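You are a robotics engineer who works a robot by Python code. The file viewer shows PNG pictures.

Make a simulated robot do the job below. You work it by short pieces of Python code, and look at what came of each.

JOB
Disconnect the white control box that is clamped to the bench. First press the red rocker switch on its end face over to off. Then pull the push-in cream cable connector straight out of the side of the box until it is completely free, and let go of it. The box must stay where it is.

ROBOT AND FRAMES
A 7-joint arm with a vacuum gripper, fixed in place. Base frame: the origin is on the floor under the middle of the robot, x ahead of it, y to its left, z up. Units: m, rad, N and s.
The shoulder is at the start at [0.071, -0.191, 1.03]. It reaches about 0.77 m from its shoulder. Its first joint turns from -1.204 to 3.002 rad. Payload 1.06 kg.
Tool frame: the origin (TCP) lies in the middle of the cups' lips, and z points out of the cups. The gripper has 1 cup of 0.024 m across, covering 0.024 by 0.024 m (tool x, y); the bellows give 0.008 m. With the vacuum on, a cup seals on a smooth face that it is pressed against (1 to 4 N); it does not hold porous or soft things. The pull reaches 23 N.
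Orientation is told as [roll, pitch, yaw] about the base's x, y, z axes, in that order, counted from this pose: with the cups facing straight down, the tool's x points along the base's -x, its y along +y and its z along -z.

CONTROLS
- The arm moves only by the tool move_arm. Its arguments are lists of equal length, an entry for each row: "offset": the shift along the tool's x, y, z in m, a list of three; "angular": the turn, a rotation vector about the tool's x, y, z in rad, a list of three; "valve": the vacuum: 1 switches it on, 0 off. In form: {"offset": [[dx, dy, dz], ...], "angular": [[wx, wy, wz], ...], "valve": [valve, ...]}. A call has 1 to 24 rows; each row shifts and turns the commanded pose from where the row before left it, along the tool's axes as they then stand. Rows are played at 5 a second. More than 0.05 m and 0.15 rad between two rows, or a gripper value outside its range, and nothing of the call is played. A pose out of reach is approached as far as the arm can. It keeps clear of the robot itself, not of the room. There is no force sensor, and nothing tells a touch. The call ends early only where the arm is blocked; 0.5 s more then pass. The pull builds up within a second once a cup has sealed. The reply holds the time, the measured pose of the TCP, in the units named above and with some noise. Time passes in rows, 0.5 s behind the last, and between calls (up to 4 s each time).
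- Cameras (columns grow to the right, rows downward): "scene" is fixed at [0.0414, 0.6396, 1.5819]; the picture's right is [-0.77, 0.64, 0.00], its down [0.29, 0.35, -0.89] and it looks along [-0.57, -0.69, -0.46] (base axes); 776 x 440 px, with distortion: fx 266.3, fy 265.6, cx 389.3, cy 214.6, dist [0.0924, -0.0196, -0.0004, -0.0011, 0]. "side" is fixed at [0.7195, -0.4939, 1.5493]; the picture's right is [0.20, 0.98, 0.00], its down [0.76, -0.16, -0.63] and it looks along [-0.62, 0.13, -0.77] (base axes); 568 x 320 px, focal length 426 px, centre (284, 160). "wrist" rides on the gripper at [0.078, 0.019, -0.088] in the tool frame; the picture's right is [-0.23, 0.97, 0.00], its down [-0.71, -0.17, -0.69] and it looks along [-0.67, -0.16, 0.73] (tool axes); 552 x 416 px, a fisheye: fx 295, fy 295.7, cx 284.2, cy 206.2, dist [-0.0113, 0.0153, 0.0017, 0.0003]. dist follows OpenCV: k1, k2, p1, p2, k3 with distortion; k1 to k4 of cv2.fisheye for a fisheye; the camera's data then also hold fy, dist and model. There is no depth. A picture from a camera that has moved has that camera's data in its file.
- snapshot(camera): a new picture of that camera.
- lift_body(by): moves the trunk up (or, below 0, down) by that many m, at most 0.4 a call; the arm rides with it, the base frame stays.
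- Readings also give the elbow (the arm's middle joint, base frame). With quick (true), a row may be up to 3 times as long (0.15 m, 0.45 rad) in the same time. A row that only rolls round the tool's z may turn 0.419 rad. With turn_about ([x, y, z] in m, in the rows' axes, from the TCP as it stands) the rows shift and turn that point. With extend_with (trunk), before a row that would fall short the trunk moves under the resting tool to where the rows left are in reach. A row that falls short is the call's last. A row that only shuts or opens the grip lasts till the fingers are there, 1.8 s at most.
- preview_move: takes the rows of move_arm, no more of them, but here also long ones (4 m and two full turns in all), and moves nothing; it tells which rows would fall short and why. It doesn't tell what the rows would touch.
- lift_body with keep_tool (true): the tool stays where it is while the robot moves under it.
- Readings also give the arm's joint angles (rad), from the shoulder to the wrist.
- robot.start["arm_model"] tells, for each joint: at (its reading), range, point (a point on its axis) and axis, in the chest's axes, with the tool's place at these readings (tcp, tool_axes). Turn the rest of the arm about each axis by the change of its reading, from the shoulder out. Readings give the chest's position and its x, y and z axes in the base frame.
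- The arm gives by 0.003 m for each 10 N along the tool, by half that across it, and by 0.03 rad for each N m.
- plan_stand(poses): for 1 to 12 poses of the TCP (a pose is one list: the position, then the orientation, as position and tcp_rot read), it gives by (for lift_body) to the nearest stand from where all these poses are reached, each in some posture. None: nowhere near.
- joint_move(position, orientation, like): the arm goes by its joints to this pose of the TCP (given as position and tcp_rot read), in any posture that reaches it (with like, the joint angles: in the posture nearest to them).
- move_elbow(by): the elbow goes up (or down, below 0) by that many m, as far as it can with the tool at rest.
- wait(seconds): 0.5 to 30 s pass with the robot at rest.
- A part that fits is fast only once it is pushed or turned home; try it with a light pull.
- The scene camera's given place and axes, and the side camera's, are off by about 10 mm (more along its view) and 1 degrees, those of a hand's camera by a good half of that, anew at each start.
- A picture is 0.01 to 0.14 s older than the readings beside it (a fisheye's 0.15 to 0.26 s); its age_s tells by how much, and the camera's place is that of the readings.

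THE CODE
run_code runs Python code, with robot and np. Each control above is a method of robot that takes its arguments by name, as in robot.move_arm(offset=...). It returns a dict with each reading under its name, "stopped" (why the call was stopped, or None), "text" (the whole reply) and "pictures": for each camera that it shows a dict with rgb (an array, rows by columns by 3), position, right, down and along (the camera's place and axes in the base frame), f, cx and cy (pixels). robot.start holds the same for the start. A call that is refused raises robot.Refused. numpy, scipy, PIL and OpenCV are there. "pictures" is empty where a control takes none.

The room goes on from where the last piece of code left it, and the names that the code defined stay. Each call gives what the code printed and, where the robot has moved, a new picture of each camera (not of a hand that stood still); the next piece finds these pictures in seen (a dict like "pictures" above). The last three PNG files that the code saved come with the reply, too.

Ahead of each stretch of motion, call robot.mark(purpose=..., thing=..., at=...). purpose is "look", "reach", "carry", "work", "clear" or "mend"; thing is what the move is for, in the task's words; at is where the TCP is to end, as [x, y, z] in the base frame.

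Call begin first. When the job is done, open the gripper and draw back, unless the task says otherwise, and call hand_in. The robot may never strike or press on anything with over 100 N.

Request:
begin()

```text
The code runs in /workdir/runs/start0.
time_s: 0.0
position: [0.2889, -0.2741, 1.1589]
tcp_rot: [0.001, 0.001, 0.001]
joint angles: [0.506, 2.142, 0.702, 1.726, -0.831, 2.004, -2.59]
elbow: [0.0975, -0.4345, 1.209]
trunk travel left (down, up): [-0.325, 0.167]
chest position: [0.0541, 0.0001, 1.0411]
chest axes: [[0.8535, 0.0003, -0.5212], [-0.0004, 1.0, 0.0], [0.5212, 0.0002, 0.8535]]
at 0 s; pictures: scene, wrist, side
```

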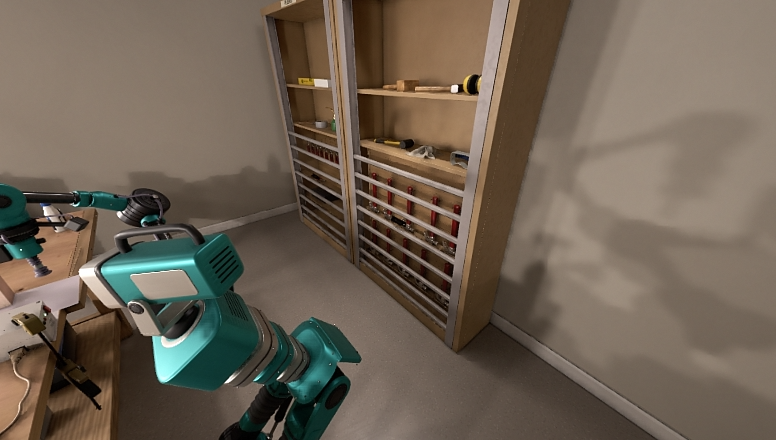

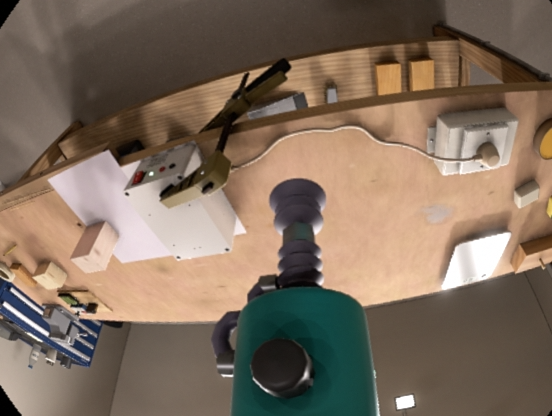

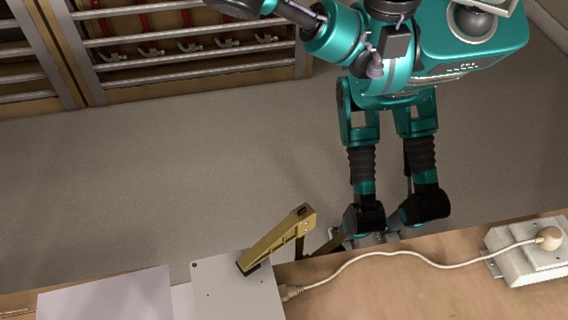

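```python
from PIL import Image
import cv2, pprint
S=robot.start
print(S.keys())
for k,v in S.items():
    if k not in('pictures','text'): print(k, v)
for n,p in S['pictures'].items():
    print(n,{k:v for k,v in p.items() if k!='rgb'})
def crop(p,box,s,name):
    im=Image.fromarray(p['rgb']).crop(box)
    im=im.resize((im.width*s,im.height*s),Image.BICUBIC); im.save(name)
P=S['pictures']
crop(P['wrist'],(90,100,290,280),5,'a.png')
crop(P['side'],(170,180,400,320),5,'b.png')
crop(P['scene'],(0,230,150,440),5,'c.png')
```

```text
dict_keys(['stopped', 'text', 'time_s', 'position', 'tcp_rot', 'joint angles', 'elbow', 'trunk travel left (down, up)', 'chest position', 'chest axes', 'pictures', 'arm_model'])
stopped None
time_s 0.0
position [0.2889, -0.2741, 1.1589]
tcp_rot [0.001, 0.001, 0.001]
joint angles [0.506, 2.142, 0.702, 1.726, -0.831, 2.004, -2.59]
elbow [0.0975, -0.4345, 1.209]
trunk travel left (down, up) [-0.325, 0.167]
chest position [0.0541, 0.0001, 1.0411]
chest axes [[0.8535, 0.0003, -0.5212], [-0.0004, 1.0, 0.0], [0.5212, 0.0002, 0.8535]]
arm_model {'at': [0.50545, 2.14169, 0.70092, 1.72648, -0.83025, 2.00346, -2.59094], 'range': [[-1.15192, 2.96706], [-0.40143, 2.56563], [-2.56563, 2.56563], [0.03491, 2.51327], [-2.86234, 2.86234], [-2.00713, 2.00713], [-3.00197, 3.00197]], 'point': [[0.02, -0.1244, 0.0], [0.02, -0.1914, 0.0], [-0.0037, -0.2675, 0.0428], [-0.0473, -0.4352, 0.1669], [-0.0136, -0.4152, 0.2519], [0.0435, -0.2747, 0.3798], [0.0722, -0.2747, 0.3329]], 'axis': [[0.0, -1.0, 0.0], [-0.8749, 0.0, -0.4842], [-0.2617, -0.8414, 0.4729], [-0.8757, 0.413, 0.2502], [0.4415, 0.4748, 0.7613], [-0.4464, 0.8523, -0.2726], [0.5214, 0.0002, -0.8533]], 'slides': [False, False, False, False, False, False, False], 'tcp': [0.1389, -0.2747, 0.2237], 'tool_axes': [[-0.8533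, 0.0002, -0.5214], [0.0001, 1.0, 0.0003], [0.5214, 0.0002, -0.8533]]}
scene {'position': array([0.0414, 0.6396, 1.5819]), 'right': array([-0.7704,  0.6375,  0.    ]), 'down': array([ 0.2901,  0.3506, -0.8905]), 'along': array([-0.5677, -0.686 , -0.455 ]), 'f': 266.3, 'cx': 389.3, 'cy': 214.6, 'fy': 265.6, 'dist': array([ 0.0924, -0.0196, -0.0004, -0.0011,  0.    ]), 'model': 'radial', 'age_s': 0.109}
wrist {'position': array([ 0.2121, -0.2567,  1.2464]), 'right': array([0.234 , 0.9723, 0.    ]), 'down': array([ 0.7086, -0.1706,  0.6847]), 'along': array([ 0.6658, -0.1601, -0.7287]), 'f': 295.0, 'cx': 284.2, 'cy': 206.2, 'fy': 295.7, 'dist': array([-0.0113,  0.0153,  0.0017,  0.0003]), 'model': 'fisheye', 'age_s': 0.242}
side {'position': array([ 0.7195, -0.4939,  1.5493]), 'right': array([0.2005, 0.9797, 0.    ]), 'down': array([ 0.7591, -0.1553, -0.6321]), 'along': array([-0.6193,  0.1267, -0.7749]), 'f': 425.6, 'cx': 284.0, 'cy': 160.0, 'age_s': 0.131}
at 0 s; pictures: a.png, b.png, c.png
```

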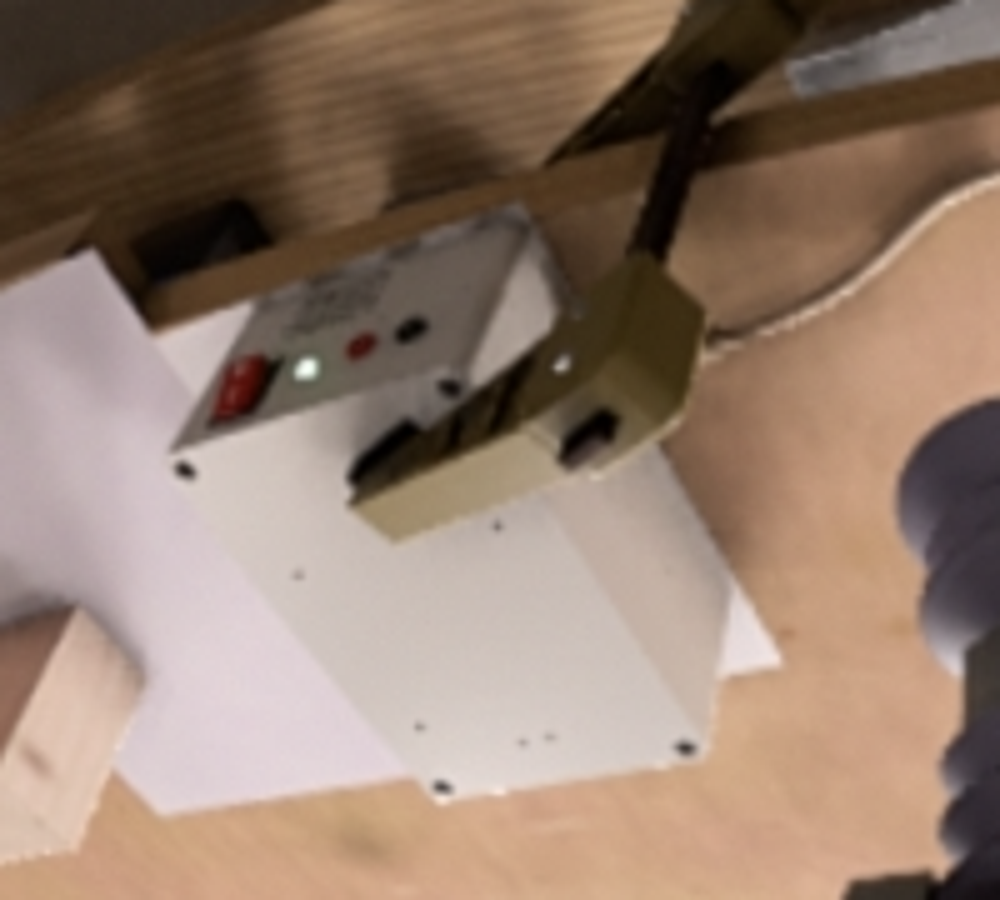

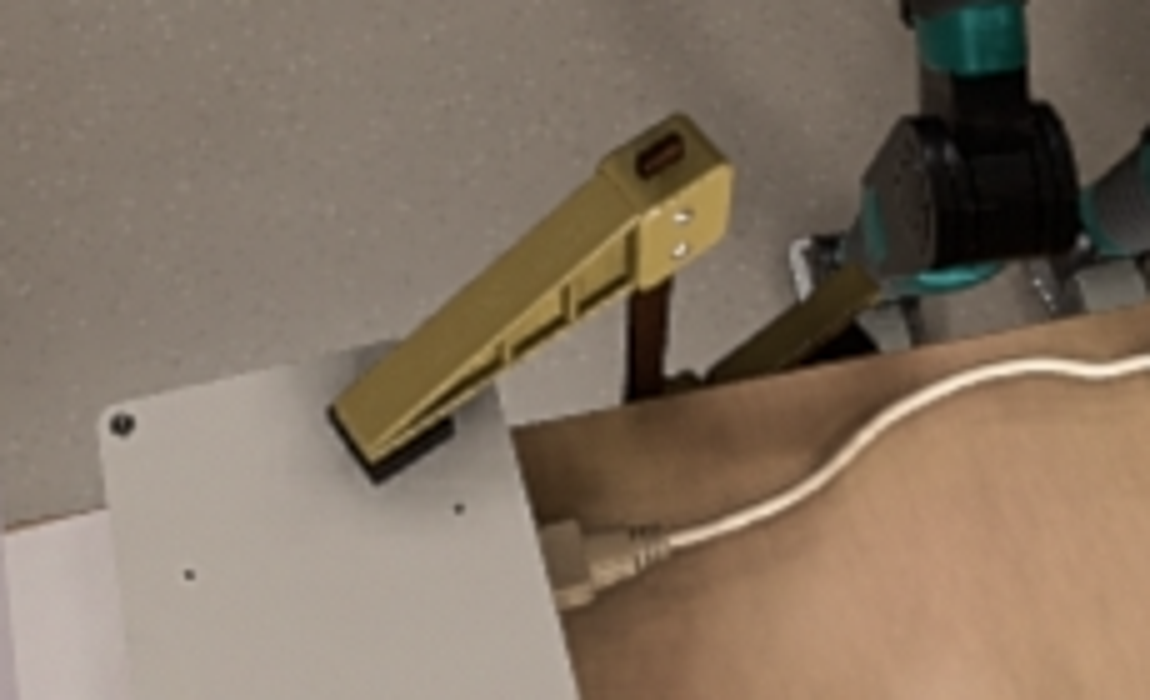

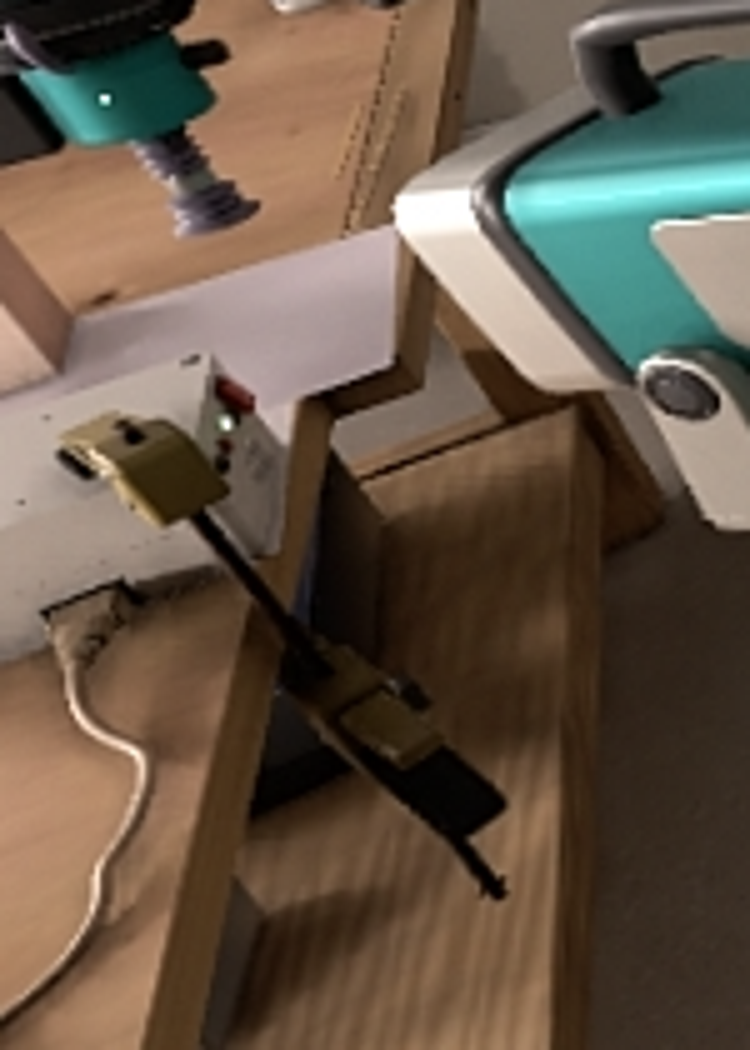

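```python
def ray(p,u,v):
    fx=p['f'];fy=p.get('fy',fx)
    K=np.array([[fx,0,p['cx']],[0,fy,p['cy']],[0,0,1.]])
    pt=np.array([[[u,v]]],float)
    m=p.get('model')
    if m=='fisheye':
        x,y=(u-p['cx'])/fx,(v-p['cy'])/fy
        td=np.hypot(x,y);k=p['dist'];t=td
        for i in range(20): t=td/(1+k[0]*t**2+k[1]*t**4+k[2]*t**6+k[3]*t**8)
        d=np.array([np.sin(t)*x/td,np.sin(t)*y/td,np.cos(t)])
    elif m=='radial':
        q=cv2.undistortPointsIter(pt,K,np.array(p['dist'],float),None,None,(3,100,1e-9))[0,0]; d=np.array([q[0],q[1],1])
    else: d=np.array([(u-p['cx'])/fx,(v-p['cy'])/fy,1])
    R=np.array([p['right'],p['down'],p['along']]).T
    d=R@d
    return np.array(p['position'],float),d/np.linalg.norm(d)
def proj(p,X):
    X=np.atleast_2d(np.array(X,float))
    R=np.array([p['right'],p['down'],p['along']])
    c=(X-p['position'])@R.T
    fx=p['f'];fy=p.get('fy',fx);m=p.get('model')
    if m=='fisheye':
        r=np.hypot(c[:,0],c[:,1]);t=np.arctan2(r,c[:,2]);k=p['dist']
        td=t*(1+k[0]*t**2+k[1]*t**4+k[2]*t**6+k[3]*t**8)
        x,y=c[:,0]/r*td,c[:,1]/r*td
    else:
        x,y=c[:,0]/c[:,2],c[:,1]/c[:,2]
        if m=='radial':
            k1,k2,p1,p2,k3=p['dist'];r2=x*x+y*y;g=1+k1*r2+k2*r2**2+k3*r2**3
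            x,y=x*g+2*p1*x*y+p2*(r2+2*x*x),y*g+p1*(r2+2*y*y)+2*p2*x*y
    return np.stack([fx*x+p['cx'],fy*y+p['cy']],1)
def tri(obs):
    A=np.zeros((3,3));b=np.zeros(3);rs=[]
    for p,u,v in obs:
        o,d=ray(p,u,v);M=np.eye(3)-np.outer(d,d);A+=M;b+=M@o;rs.append((o,M))
    X=np.linalg.solve(A,b)
    return X,[np.linalg.norm(M@(X-o)) for o,M in rs]
def onplane(p,u,v,ax,val):
    o,d=ray(p,u,v);return o+d*(val-o[ax])/d[ax]
np.set_printoptions(precision=4,suppress=True)
W,Sd,Sc=P['wrist'],P['side'],P['scene']
def w(x,y): return (W,90+x/5-.5,100+y/5-.5)
def s(x,y): return (Sd,170+x/5-.5,180+y/5-.5)
def c(x,y): return (Sc,x/5-.5,230+y/5-.5)
print('screw FR',tri([w(184,469),s(122,424),c(190,360)]))
print('screw FR',tri([w(184,469),s(122,424)]))
print('dot',tri([w(298,574),s(189,574)]),tri([w(298,574),s(189,574),c(48,418)]))
print('dot2',tri([w(497,525),s(459,509)]),tri([w(497,525),s(459,509),c(20,502)]))
print('bar top',tri([w(588,440),s(660,155)]),tri([w(588,440),s(660,155),c(130,432)]))
print('led',tri([w(307,369),c(226,423)]))
print('sw',tri([w(240,388),c(235,392)]))
print('cable',tri([w(730,345),s(672,543)]),tri([c(72,675),s(672,543)]))
for n in P: print(n,proj(P[n],S['position']))
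```

```text
screw FR (array([ 0.4209, -0.5623,  0.9397]), [np.float64(0.010491640184242639), np.float64(0.01467086297414177), np.float64(0.01637402091998217)])
screw FR (array([ 0.4112, -0.5655,  0.9343]), [np.float64(0.008677244762780447), np.float64(0.008677244762780404)])
dot (array([ 0.4619, -0.5499,  0.9338]), [np.float64(0.007826466696554603), np.float64(0.007826466696554612)]) (array([ 0.4713, -0.5472,  0.9385]), [np.float64(0.009555251633566788), np.float64(0.01410604122244063), np.float64(0.016293266175827017)])
dot2 (array([ 0.4573, -0.4689,  0.9354]), [np.float64(0.006575280702716747), np.float64(0.006575280702716655)]) (array([ 0.467 , -0.4669,  0.9386]), [np.float64(0.008319363106198177), np.float64(0.013534266747790302), np.float64(0.016432717960878973)])
bar top (array([ 0.3867, -0.3927,  1.0009]), [np.float64(0.0062483909752304705), np.float64(0.006248390975230542)]) (array([ 0.3963, -0.3915,  1.0024]), [np.float64(0.0074653636580052415), np.float64(0.01287300828409157), np.float64(0.014997508558297113)])
led (array([ 0.4172, -0.5149,  0.9109]), [np.float64(0.010555510769550918), np.float64(0.0105555107695509)])
sw (array([ 0.4143, -0.5376,  0.9164]), [np.float64(0.010817352859339062), np.float64(0.010817352859339002)])
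cable (array([ 0.4546, -0.4002,  0.8721]), [np.float64(0.006127557226564971), np.float64(0.0061275572265649825)]) (array([ 0.4669, -0.3985,  0.8747]), [np.float64(0.015308085162756916), np.float64(0.015308085162756783)])
scene [[ 58.0596 269.1471]]
wrist [[286.8396 199.8632]]
side [[375.9596  78.5701]]
at 0 s; pictures: none, as the robot has not moved
```

```python
def avg(cam,n=8):
    ims=[];
    for i in range(n):
        r=robot.snapshot(camera=cam);p=r['pictures'][cam];ims.append(p['rgb'].astype(float))
    p=dict(p);p['rgb']=np.clip(np.mean(ims,0),0,255).astype(np.uint8);p['reading']={k:v for k,v in r.items() if k not in('pictures','text')}
    return p
W0,Sd0,Sc0=avg('wrist'),avg('side'),avg('scene')
print(W0['reading'],W0['position'])
def crop(p,box,s,name,gam=1.0):
    a=(255*(p['rgb']/255.)**gam).astype(np.uint8)
    im=Image.fromarray(a).crop(box)
    im=im.resize((im.width*s,im.height*s),Image.LANCZOS); im.save(name)
crop(Sd0,(270,0,450,110),6,'a.png',0.7)
crop(Sc0,(0,170,180,300),6,'b.png',0.7)
crop(Sd0,(255,265,325,320),14,'c.png',0.8)
```

```text
{'stopped': None, 'taken': ''} [ 0.2121 -0.2567  1.2464]
at 0 s; pictures: a.png, b.png, c.png
```

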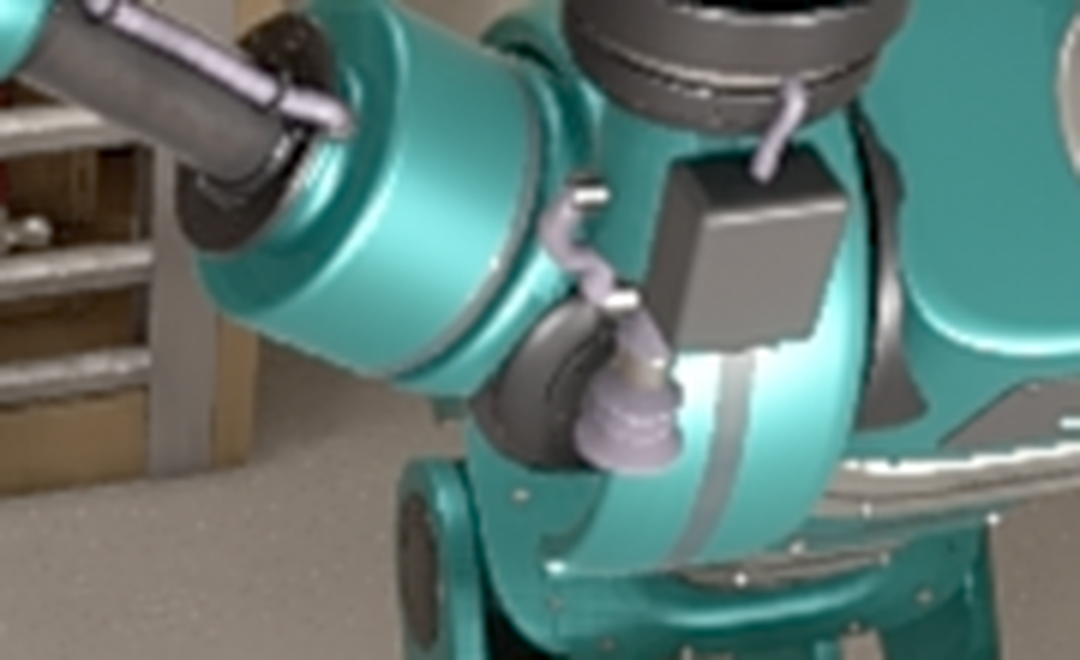

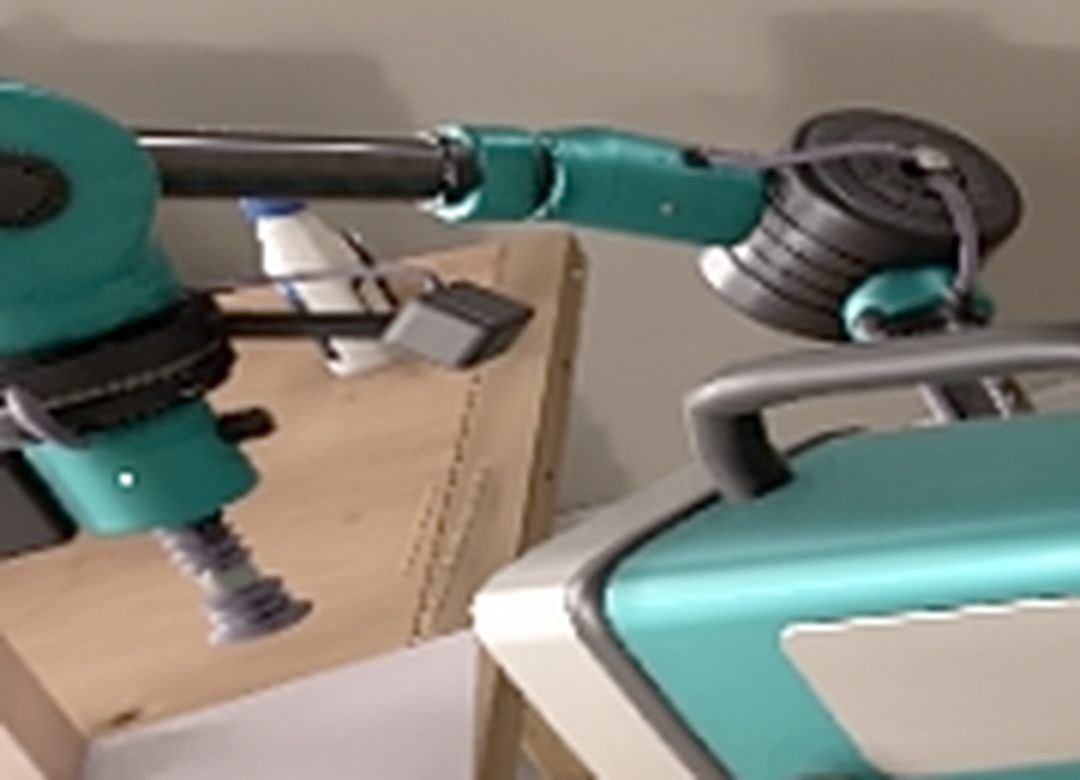

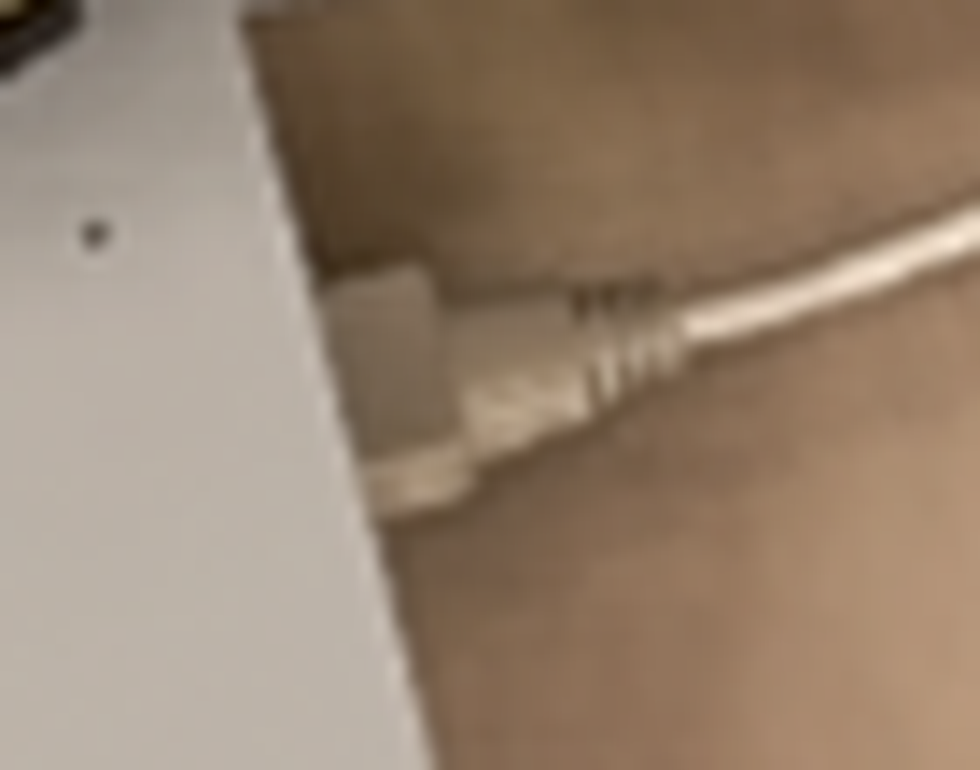

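```python
crop(W0,(118,135,208,200),12,'a.png',0.8)
crop(Sc0,(0,290,70,380),12,'b.png',0.7)
crop(W0,(200,160,400,416),4,'c.png',0.7)
```

```text
at 0 s; pictures: a.png, b.png, c.png
```

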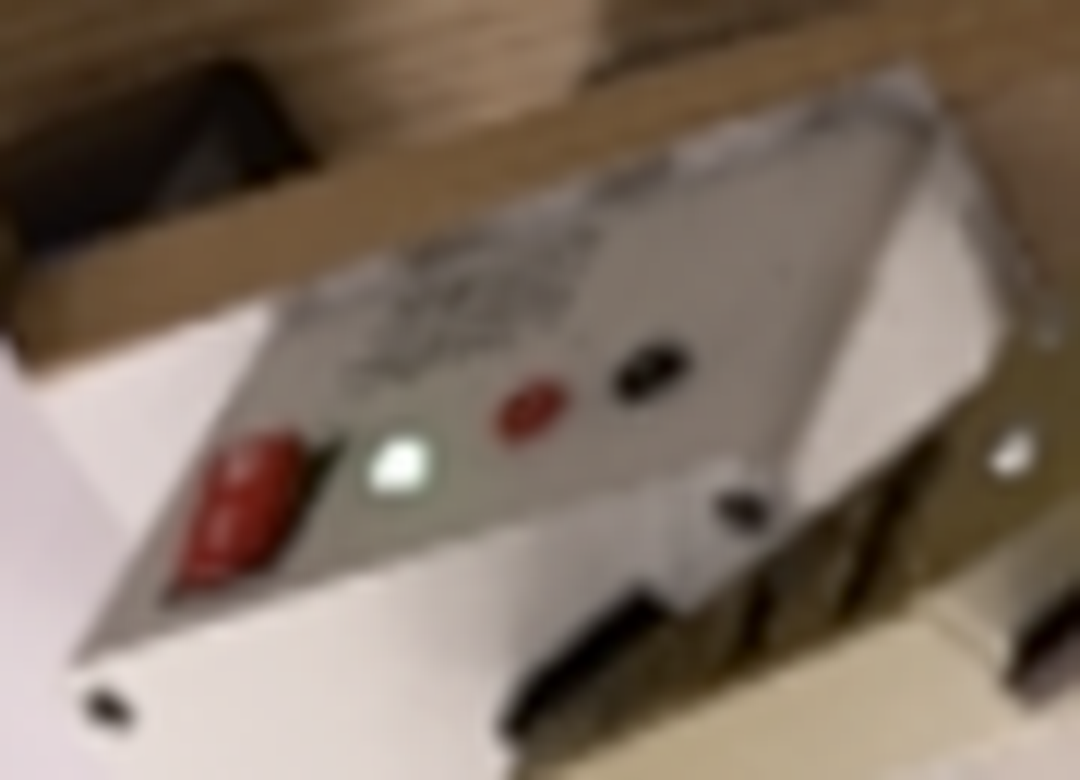

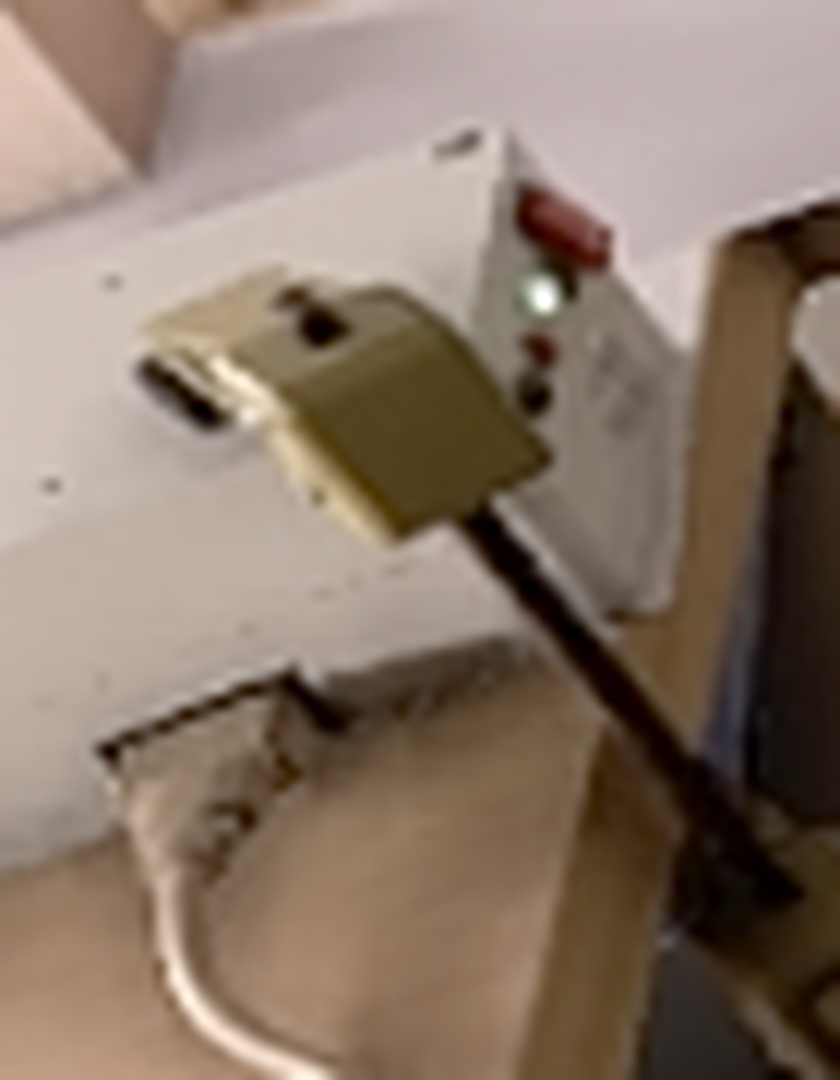

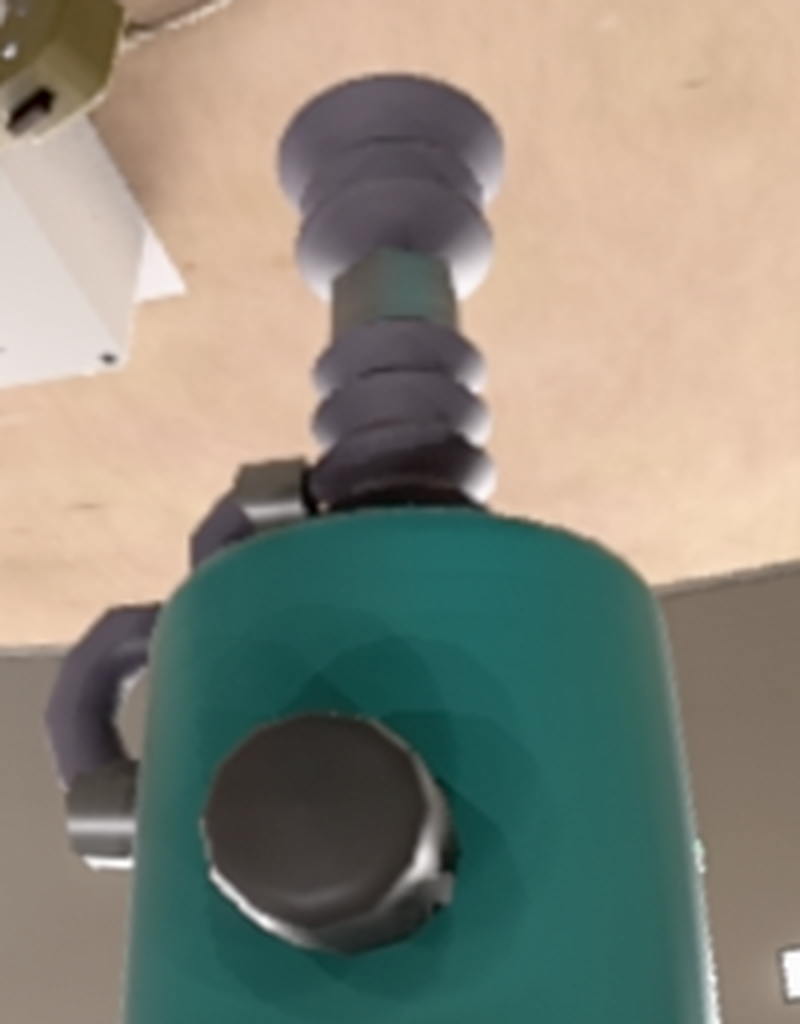

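```python
from scipy.spatial.transform import Rotation as Ro, Slerp
R0=np.diag([-1.,1,-1])
def Rof(rpy): return Ro.from_euler('xyz',rpy).as_matrix()@R0
def rpyof(R): return Ro.from_matrix(R@R0.T).as_euler('xyz')
for nm,o in dict(s1=w(184,469),s2=w(449,386),s3=w(685,747),s4=w(443,788),e1=s(100,412),e2=s(130,700),e3=s(497,380),e4=s(580,695),e5=s(290,367)).items():
    print(nm,onplane(*o,2,0.935))
def rows_for(p0,Ra,way,valve=0):
    # way: list of (pos,R) for every row
    off=[];ang=[]
    p,R=np.array(p0,float),Ra
    for q,Q in way:
        off.append((R.T@(np.array(q)-p)).tolist());ang.append(Ro.from_matrix(R.T@Q).as_rotvec().tolist());p,R=np.array(q,float),Q
    return dict(offset=off,angular=ang,valve=[valve]*len(off) if np.isscalar(valve) else list(valve))
def line(p0,Ra,p1,Rb,n):
    sl=Slerp([0,1],Ro.from_matrix([Ra,Rb]))
    return [(np.array(p0)+(np.array(p1)-np.array(p0))*t,sl(t).as_matrix()) for t in np.arange(1,n+1)/n]
cp,cR=np.array(S['position']),Rof([0,0,0])
for pit in (-70,-60):
    Rs=Rof([0,np.radians(pit),0])
    way=line(cp,cR,[0.33,-0.54,0.935],Rs,12)+line([0.33,-0.54,0.935],Rs,[0.41,-0.54,0.90],Rs,3)
    print(robot.preview_move(**rows_for(cp,cR,way))['text'])
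```

```text
s1 [ 0.4133 -0.5551  0.935 ]
s2 [ 0.4083 -0.4532  0.935 ]
s3 [ 0.571  -0.4449  0.935 ]
s4 [ 0.576  -0.5461  0.935 ]
e1 [ 0.3998 -0.5788  0.935 ]
e2 [ 0.4909 -0.576   0.935 ]
e3 [ 0.4139 -0.4556  0.935 ]
e4 [ 0.5153 -0.4499  0.935 ]
e5 [ 0.3963 -0.519   0.935 ]
would fall short: row 7, 8, 9, 10, 11, 12 (row 7: joint 7 at its end (1 is at the shoulder); short by 0.017 m and 0.052 rad; another posture of the arm reaches the last pose; with extend_with the robot looks for a place from which the rows are in reach)
would fall short: row 7, 8, 9, 10, 11, 12 (row 7: joint 7 at its end (1 is at the shoulder); short by 0.015 m and 0.052 rad; another posture of the arm reaches the last pose; with extend_with the robot looks for a place from which the rows are in reach)
at 0 s; pictures: scene, wrist, side
```

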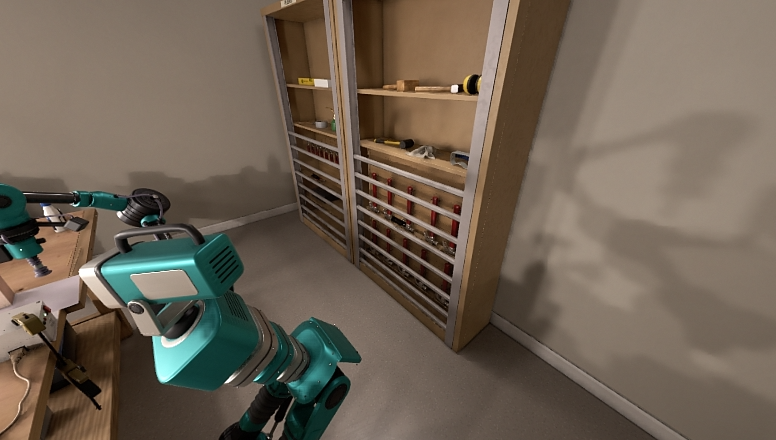

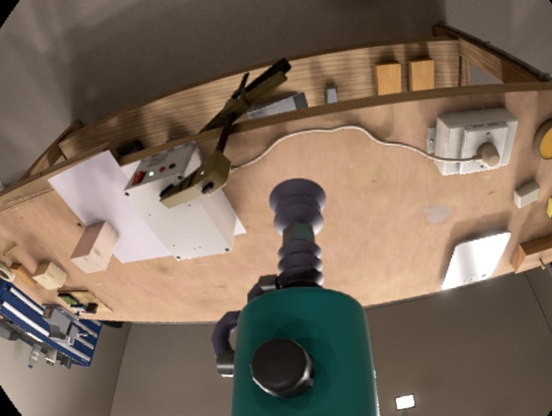

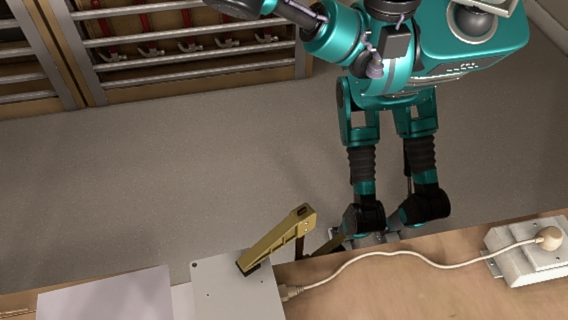

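```python
def Rz(a): return Ro.from_euler('z',a).as_matrix()
def toolR(zdir,camdir):
    # tool z along zdir, the wrist camera on the camdir side
    z=np.array(zdir,float);z/=np.linalg.norm(z)
    cdir=np.array(camdir,float);cdir-=z*(cdir@z);cdir/=np.linalg.norm(cdir)
    M=np.array([cdir,np.cross(z,cdir),z]).T
    return M@Rz(-np.arctan2(0.019,0.078))
def dirn(yaw,dn): 
    yaw,dn=np.radians([yaw,dn]);return np.array([np.cos(yaw)*np.cos(dn),np.sin(yaw)*np.cos(dn),-np.sin(dn)])
for yaw,dn,cd in [(3,20,[0,1,0]),(-10,20,[0,1,0]),(3,20,[0,1,1]),(3,20,[0,1,-.5]),(3,30,[0,1,0])]:
    Rs=toolR(dirn(yaw,dn),cd)
    way=line(cp,cR,[0.33,-0.54,0.935],Rs,16)+line([0.33,-0.54,0.935],Rs,[0.41,-0.54,0.90],Rs,3)
    print(yaw,dn,cd,np.linalg.norm(Ro.from_matrix(cR.T@Rs).as_rotvec()),robot.preview_move(**rows_for(cp,cR,way))['text'])
AM=S['arm_model']
def fk(q,chest_p,chest_ax):
    T=np.eye(4);pts=[]
    for i in range(7):
        a=np.array(AM['axis'][i]);a/=np.linalg.norm(a);p=np.array(AM['point'][i])
        pts.append((T@np.r_[p,1])[:3])
        Rr=Ro.from_rotvec(a*(q[i]-AM['at'][i])).as_matrix()
        M=np.eye(4);M[:3,:3]=Rr;M[:3,3]=p-Rr@p;T=T@M
    C=np.array(chest_ax).T
    tcp=(T@np.r_[AM['tcp'],1])[:3];Rt=T[:3,:3]@np.array(AM['tool_axes']).T
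    return np.array(chest_p)+C@tcp,C@Rt,np.array(chest_p)+np.array(pts)@C.T
print(fk(S['joint angles'],S['chest position'],S['chest axes']))
```

```text
3 20 [0, 1, 0] 1.7191698124291204 every row is in reach
-10 20 [0, 1, 0] 1.8189070565518997 every row is in reach
3 20 [0, 1, 1] 2.258482029068487 every row is in reach
3 20 [0, 1, -0.5] 1.4589780106650343 every row is in reach
3 30 [0, 1, 0] 1.6243186857963101 every row is in reach
(array([ 0.2893, -0.2745,  1.16  ]), array([[-1.    ,  0.0008,  0.0018],
       [ 0.0008,  1.    , -0.0007],
       [-0.0018, -0.0006, -1.    ]]), array([[ 0.0712, -0.1243,  1.0307],
       [ 0.0712, -0.1913,  1.0307],
       [ 0.0733, -0.2674,  1.0796],
       [ 0.1008, -0.435 ,  1.2083],
       [ 0.1737, -0.415 ,  1.2634],
       [ 0.2889, -0.2744,  1.343 ],
       [ 0.2891, -0.2744,  1.288 ]]))
at 0 s; pictures: scene, wrist, side
```

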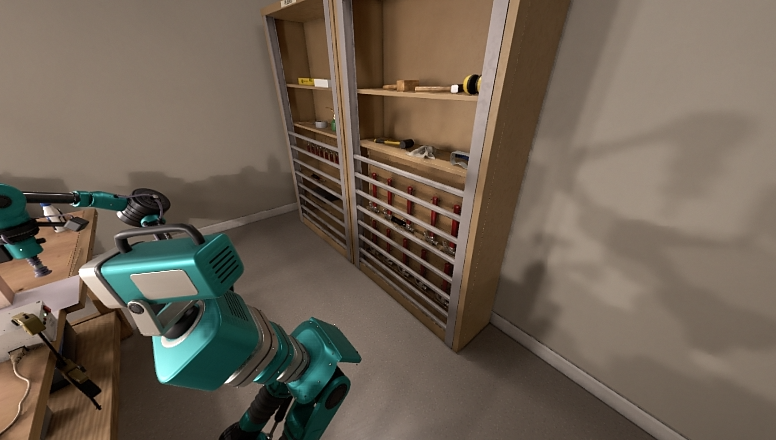

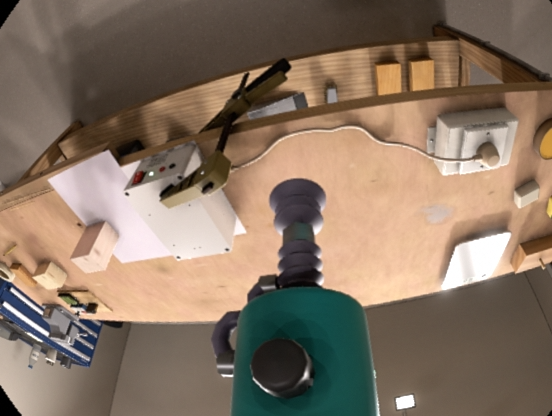

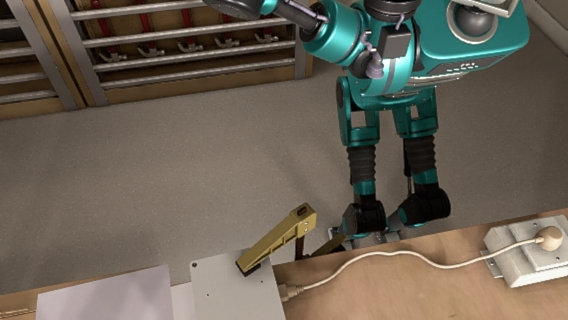

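```python
LOG=[]
def rd(r): return {k:r[k] for k in ('position','tcp_rot','joint angles','elbow','stopped','chest position','chest axes') if k in r}
def go(way,valve=0,**kw):
    global cp,cR,last
    r=robot.move_arm(**rows_for(cp,cR,way,valve),**kw)
    cp,cR=np.array(way[-1][0],float),way[-1][1]
    last=r
    print(r['text'])
    print('cmd',cp,'err',np.array(r['position'])-cp,Ro.from_matrix(Rof(r['tcp_rot'])@cR.T).as_rotvec())
    return r
V={0:dict(w=W0,s=Sd0,c=Sc0,pos=np.array(S['position']),R=Rof(S['tcp_rot']))}
def views(i,n=6):
    V[i]=dict(w=avg('wrist',n),s=avg('side',n),c=avg('scene',n),pos=np.array(last['position']),R=Rof(last['tcp_rot']),cp=cp.copy(),cR=cR.copy())
    return V[i]
Rs=toolR(dirn(3,20),[0,1,0])
pre=np.array([0.35,-0.543,0.928])
way1=line(cp,cR,pre,Rs,14)
robot.mark(purpose='reach',thing='red rocker switch',at=pre.tolist())
go(way1[:8])
v=views(1)
crop(v['w'],(0,0,552,416),2,'a.png',0.8)
```

```text
time_s: 2.1
position: [0.3246, -0.4283, 1.0277]
tcp_rot: [0.66, -0.344, -0.793]
joint angles: [0.33, 1.131, 1.173, 1.885, -1.511, 1.862, -2.405]
elbow: [0.0584, -0.475, 0.9271]
joints allow a turn about the tool's z of: [5.411, -0.524]
trunk travel left (down, up): [-0.325, 0.167]
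chest position: [0.0535, -0.0009, 1.0415]
chest axes: [[0.854, -0.0001, -0.5203], [0.0, 1.0, -0.0001], [0.5203, 0.0001, 0.854]]
cmd [ 0.3238 -0.4278  1.027 ] err [ 0.0008 -0.0005  0.0007] [ 0.0036 -0.0006 -0.0006]
at 2 s; pictures: scene, wrist, side, a.png
```

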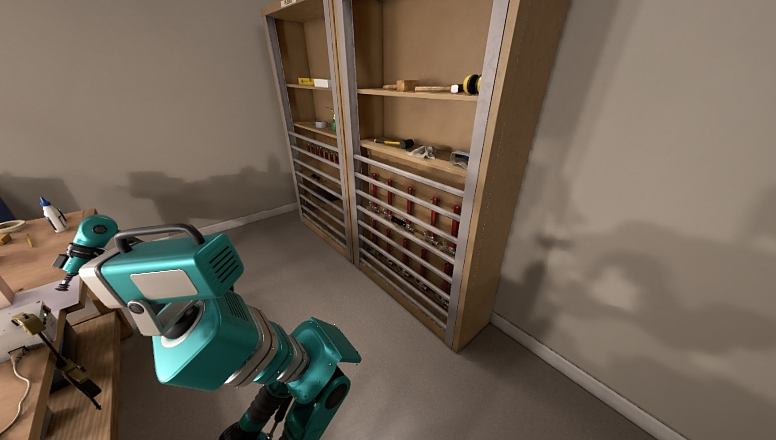

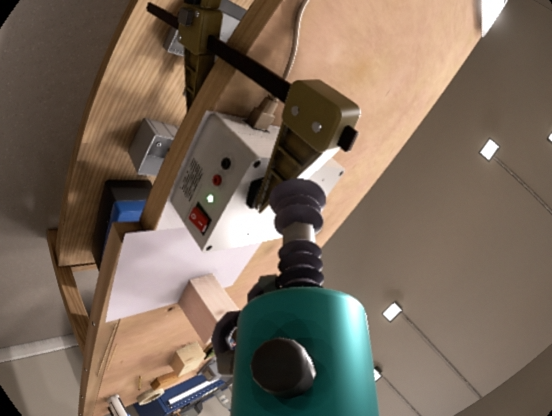

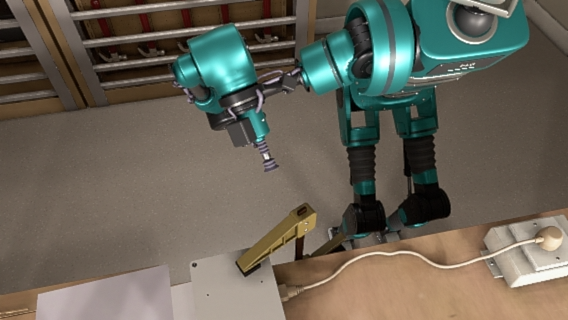

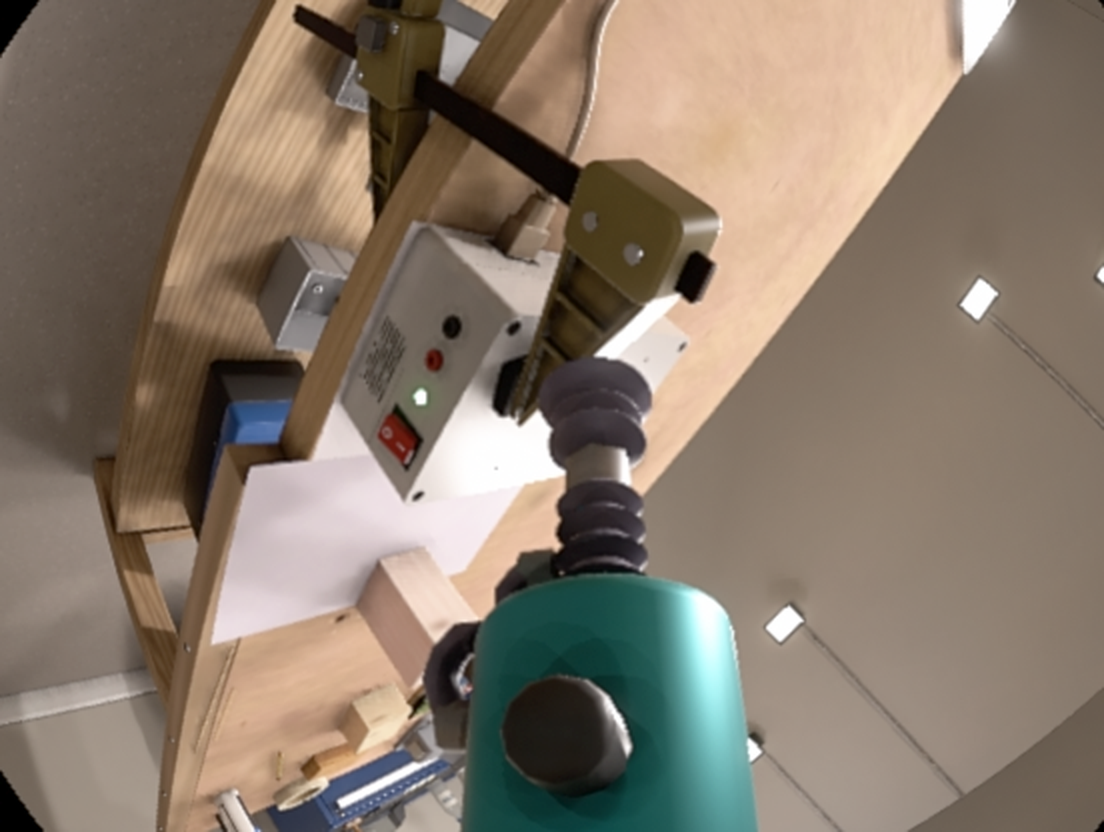

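```python
crop(V[1]['w'],(165,90,295,260),7,'a.png',0.8)
def blob(p,u,v,r=4,dark=True,ch=None):
    a=p['rgb'].astype(float);g=a.mean(2) if ch is None else ch(a)
    for it in range(3):
        x0,y0=int(round(u)),int(round(v));sub=g[y0-r:y0+r+1,x0-r:x0+r+1]
        bg=np.median(np.r_[sub[0],sub[-1],sub[:,0],sub[:,-1]])
        d=(bg-sub) if dark else (sub-bg)
        d=np.clip(d-0.35*d.max(),0,None)
        yy,xx=np.mgrid[y0-r:y0+r+1,x0-r:x0+r+1]
        u,v=(d*xx).sum()/d.sum(),(d*yy).sum()/d.sum()
    return u,v
O={}
def add(n,i,c,u,v,r=0,dark=True):
    if r: u,v=blob(V[i][c],u,v,r,dark)
    O.setdefault(n,{})[(i,c)]=(u,v)
add('s1',0,'w',126.3,193.3,3);add('s1',1,'w',209,247.5,3);add('s1',0,'s',194,264.3,3)
add('s2',0,'w',179.3,176.7,2);add('s2',1,'w',257,163.5,4)
add('s3',0,'w',226.5,249,3);add('s3',1,'w',341,173,3)
add('led',0,'w',151,173.3,4,False);add('led',1,'w',210,198,5,False);add('led',0,'c',44.7,314,3,False)
add('blk',0,'w',171.7,165.3,4);add('blk',1,'w',225.7,163,7)
add('red',0,'w',161.8,168.7,4);add('red',1,'w',216.7,179.6,7)
add('d1',0,'w',149,214.3,2);add('d1',1,'w',248,233.5,2);add('d1',0,'s',207.3,294.3,2)
for n in O: print(n,O[n],tri([(V[i][c],*uv) for (i,c),uv in O[n].items() if c=='w']))
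```

```text
s1 {(0, 'w'): (np.float64(126.53603069949521), np.float64(193.6379674461729)), (1, 'w'): (np.float64(208.55017746931026), np.float64(247.48419355081805)), (0, 's'): (np.float64(194.00472727272728), np.float64(264.57872727272724))} (array([ 0.4081, -0.5518,  0.9439]), [np.float64(0.00406925321839903), np.float64(0.004069253218398927)])
s2 {(0, 'w'): (np.float64(179.71052631578945), np.float64(177.19459833795014)), (1, 'w'): (np.float64(256.4246533381148), np.float64(163.7828506963122))} (array([ 0.4082, -0.4564,  0.9403]), [np.float64(0.005728676610224222), np.float64(0.005728676610223814)])
s3 {(0, 'w'): (np.float64(226.66811979598066), np.float64(249.24024586947993)), (1, 'w'): (np.float64(340.6789718038728), np.float64(172.9599894311705))} (array([ 0.5706, -0.4505,  0.9405]), [np.float64(0.007542454180384115), np.float64(0.0075424541803843)])
led {(0, 'w'): (np.float64(150.80082038623493), np.float64(173.29523921881807)), (1, 'w'): (np.float64(209.89027606488946), np.float64(198.17765392277767)), (0, 'c'): (np.float64(44.753488879197555), np.float64(314.36088094199744))} (array([ 0.3979, -0.5065,  0.9247]), [np.float64(0.0046931872190457006), np.float64(0.004693187219045606)])
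blk {(0, 'w'): (np.float64(171.70214579781262), np.float64(165.63962240612136)), (1, 'w'): (np.float64(225.56267542233758), np.float64(163.18540486151565))} (array([ 0.3992, -0.472 ,  0.919 ]), [np.float64(0.005475966880273811), np.float64(0.00547596688027376)])
red {(0, 'w'): (np.float64(161.8573875802998), np.float64(168.7938972162741)), (1, 'w'): (np.float64(217.06912922696887), np.float64(179.64507207543608))} (array([ 0.3985, -0.4885,  0.9207]), [np.float64(0.005257862684529528), np.float64(0.0052578626845295375)])
d1 {(0, 'w'): (np.float64(149.30372272143774), np.float64(214.6441591784339)), (1, 'w'): (np.float64(247.63312274368232), np.float64(233.78203971119132)), (0, 's'): (np.float64(207.39673913043475), np.float64(294.54456521739127))} (array([ 0.4597, -0.5417,  0.9413]), [np.float64(0.005385668129521505), np.float64(0.00538566812952139)])
at 2 s; pictures: a.png
```

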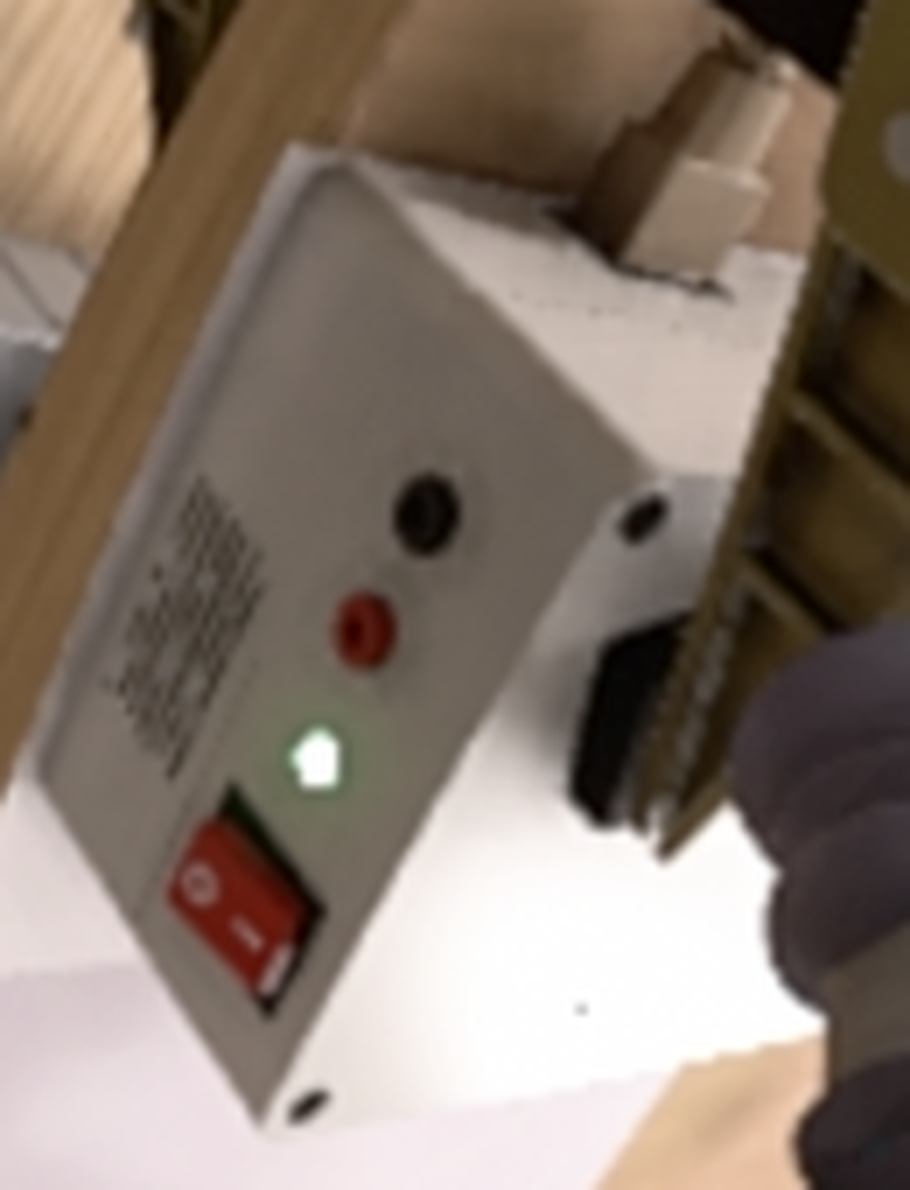

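```python
go(way1[8:])
v=views(2)
crop(v['w'],(0,0,552,416),2,'a.png',0.8)
```

```text
time_s: 3.8
position: [0.35, -0.5428, 0.9286]
tcp_rot: [1.214, -0.2, -1.44]
joint angles: [0.37, 0.642, 1.211, 1.712, -1.709, 1.377, -2.555]
elbow: [0.0443, -0.3911, 0.8084]
joints allow a turn about the tool's z of: [5.76, -0.349]
trunk travel left (down, up): [-0.325, 0.167]
chest position: [0.0534, -0.0009, 1.0413]
chest axes: [[0.8539, 0.0, -0.5204], [0.0, 1.0, -0.0001], [0.5204, 0.0001, 0.8539]]
cmd [ 0.35  -0.543  0.928] err [0.     0.0002 0.0006] [0.0075 0.0007 0.0018]
at 4 s; pictures: scene, wrist, side, a.png
```

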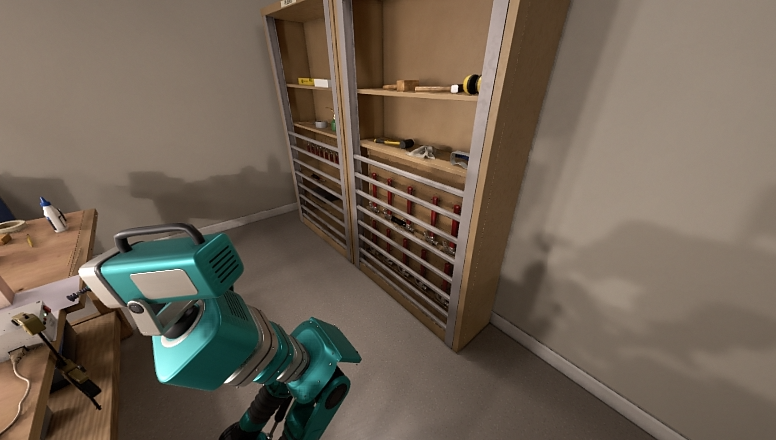

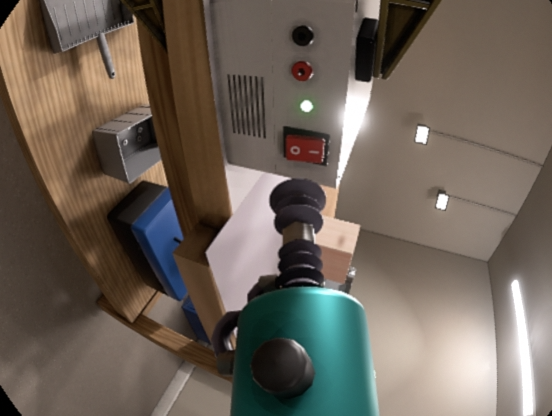

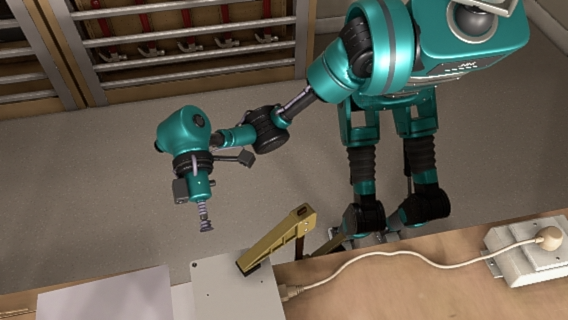

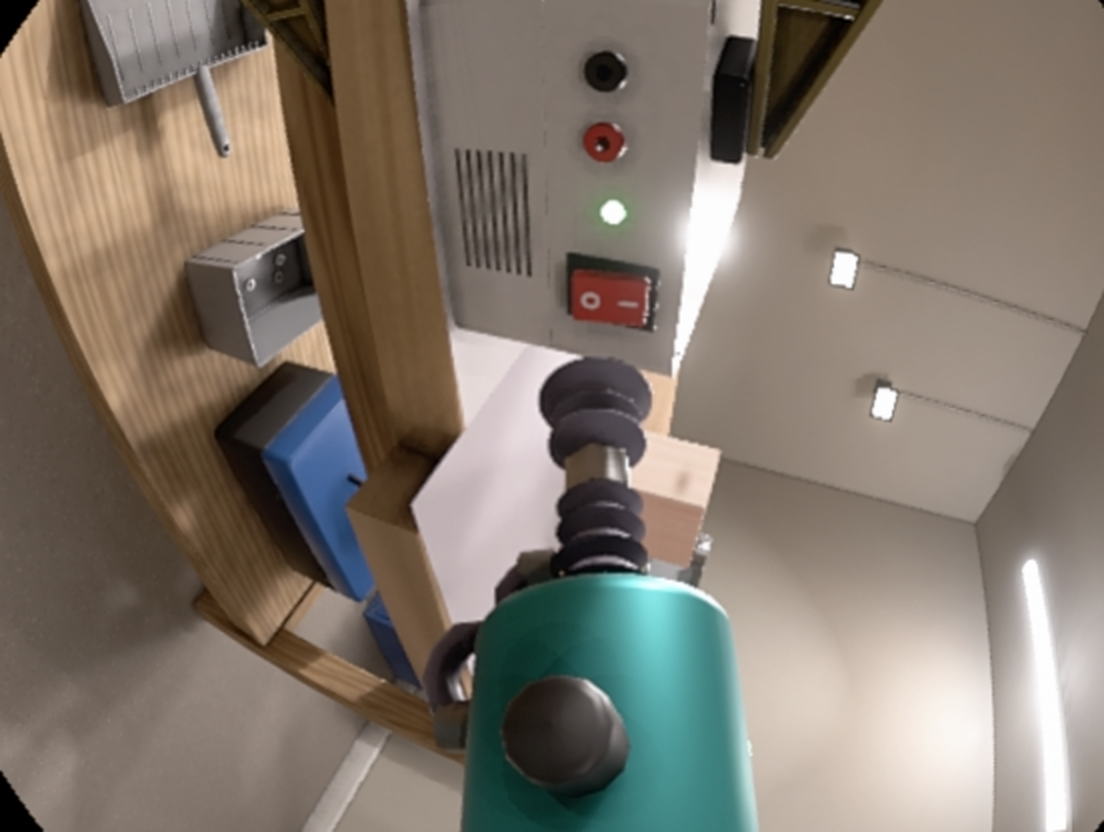

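```python
crop(V[2]['w'],(260,110,350,250),8,'a.png',0.8)
def tile(items,s,name,gam=0.8):
    ims=[]
    for p,(u,v),r in items:
        a=(255*(p['rgb']/255.)**gam).astype(np.uint8)
        ims.append(Image.fromarray(a).crop((u-r,v-r,u+r,v+r)).resize((2*r*s,2*r*s),Image.LANCZOS))
    out=Image.new('RGB',(sum(i.width for i in ims),max(i.height for i in ims)));x=0
    for i in ims: out.paste(i,(x,0));x+=i.width
    out.save(name)
tile([(V[0]['s'],(375,70),20),(V[1]['s'],(270,163),20),(V[2]['s'],(206,222),20)],10,'b.png')
crop(V[1]['w'],(265,70,375,175),8,'c.png',0.8)
for i in V:
    w_=V[i]['w'];print(V[i]['R'].T@(w_['position']-V[i]['pos']),V[i]['R'].T@w_['along'],V[i]['R'].T@w_['right'])
```

```text
[ 0.0769  0.0176 -0.0874] [-0.6664 -0.1615  0.7279] [-0.235   0.9721  0.0007]
[ 0.0786  0.0174 -0.0878] [-0.6669 -0.1612  0.7275] [-0.2352  0.972  -0.0002]
[ 0.0771  0.0185 -0.0859] [-0.6669 -0.1613  0.7275] [-0.2335  0.9723  0.0015]
at 4 s; pictures: a.png, b.png, c.png
```

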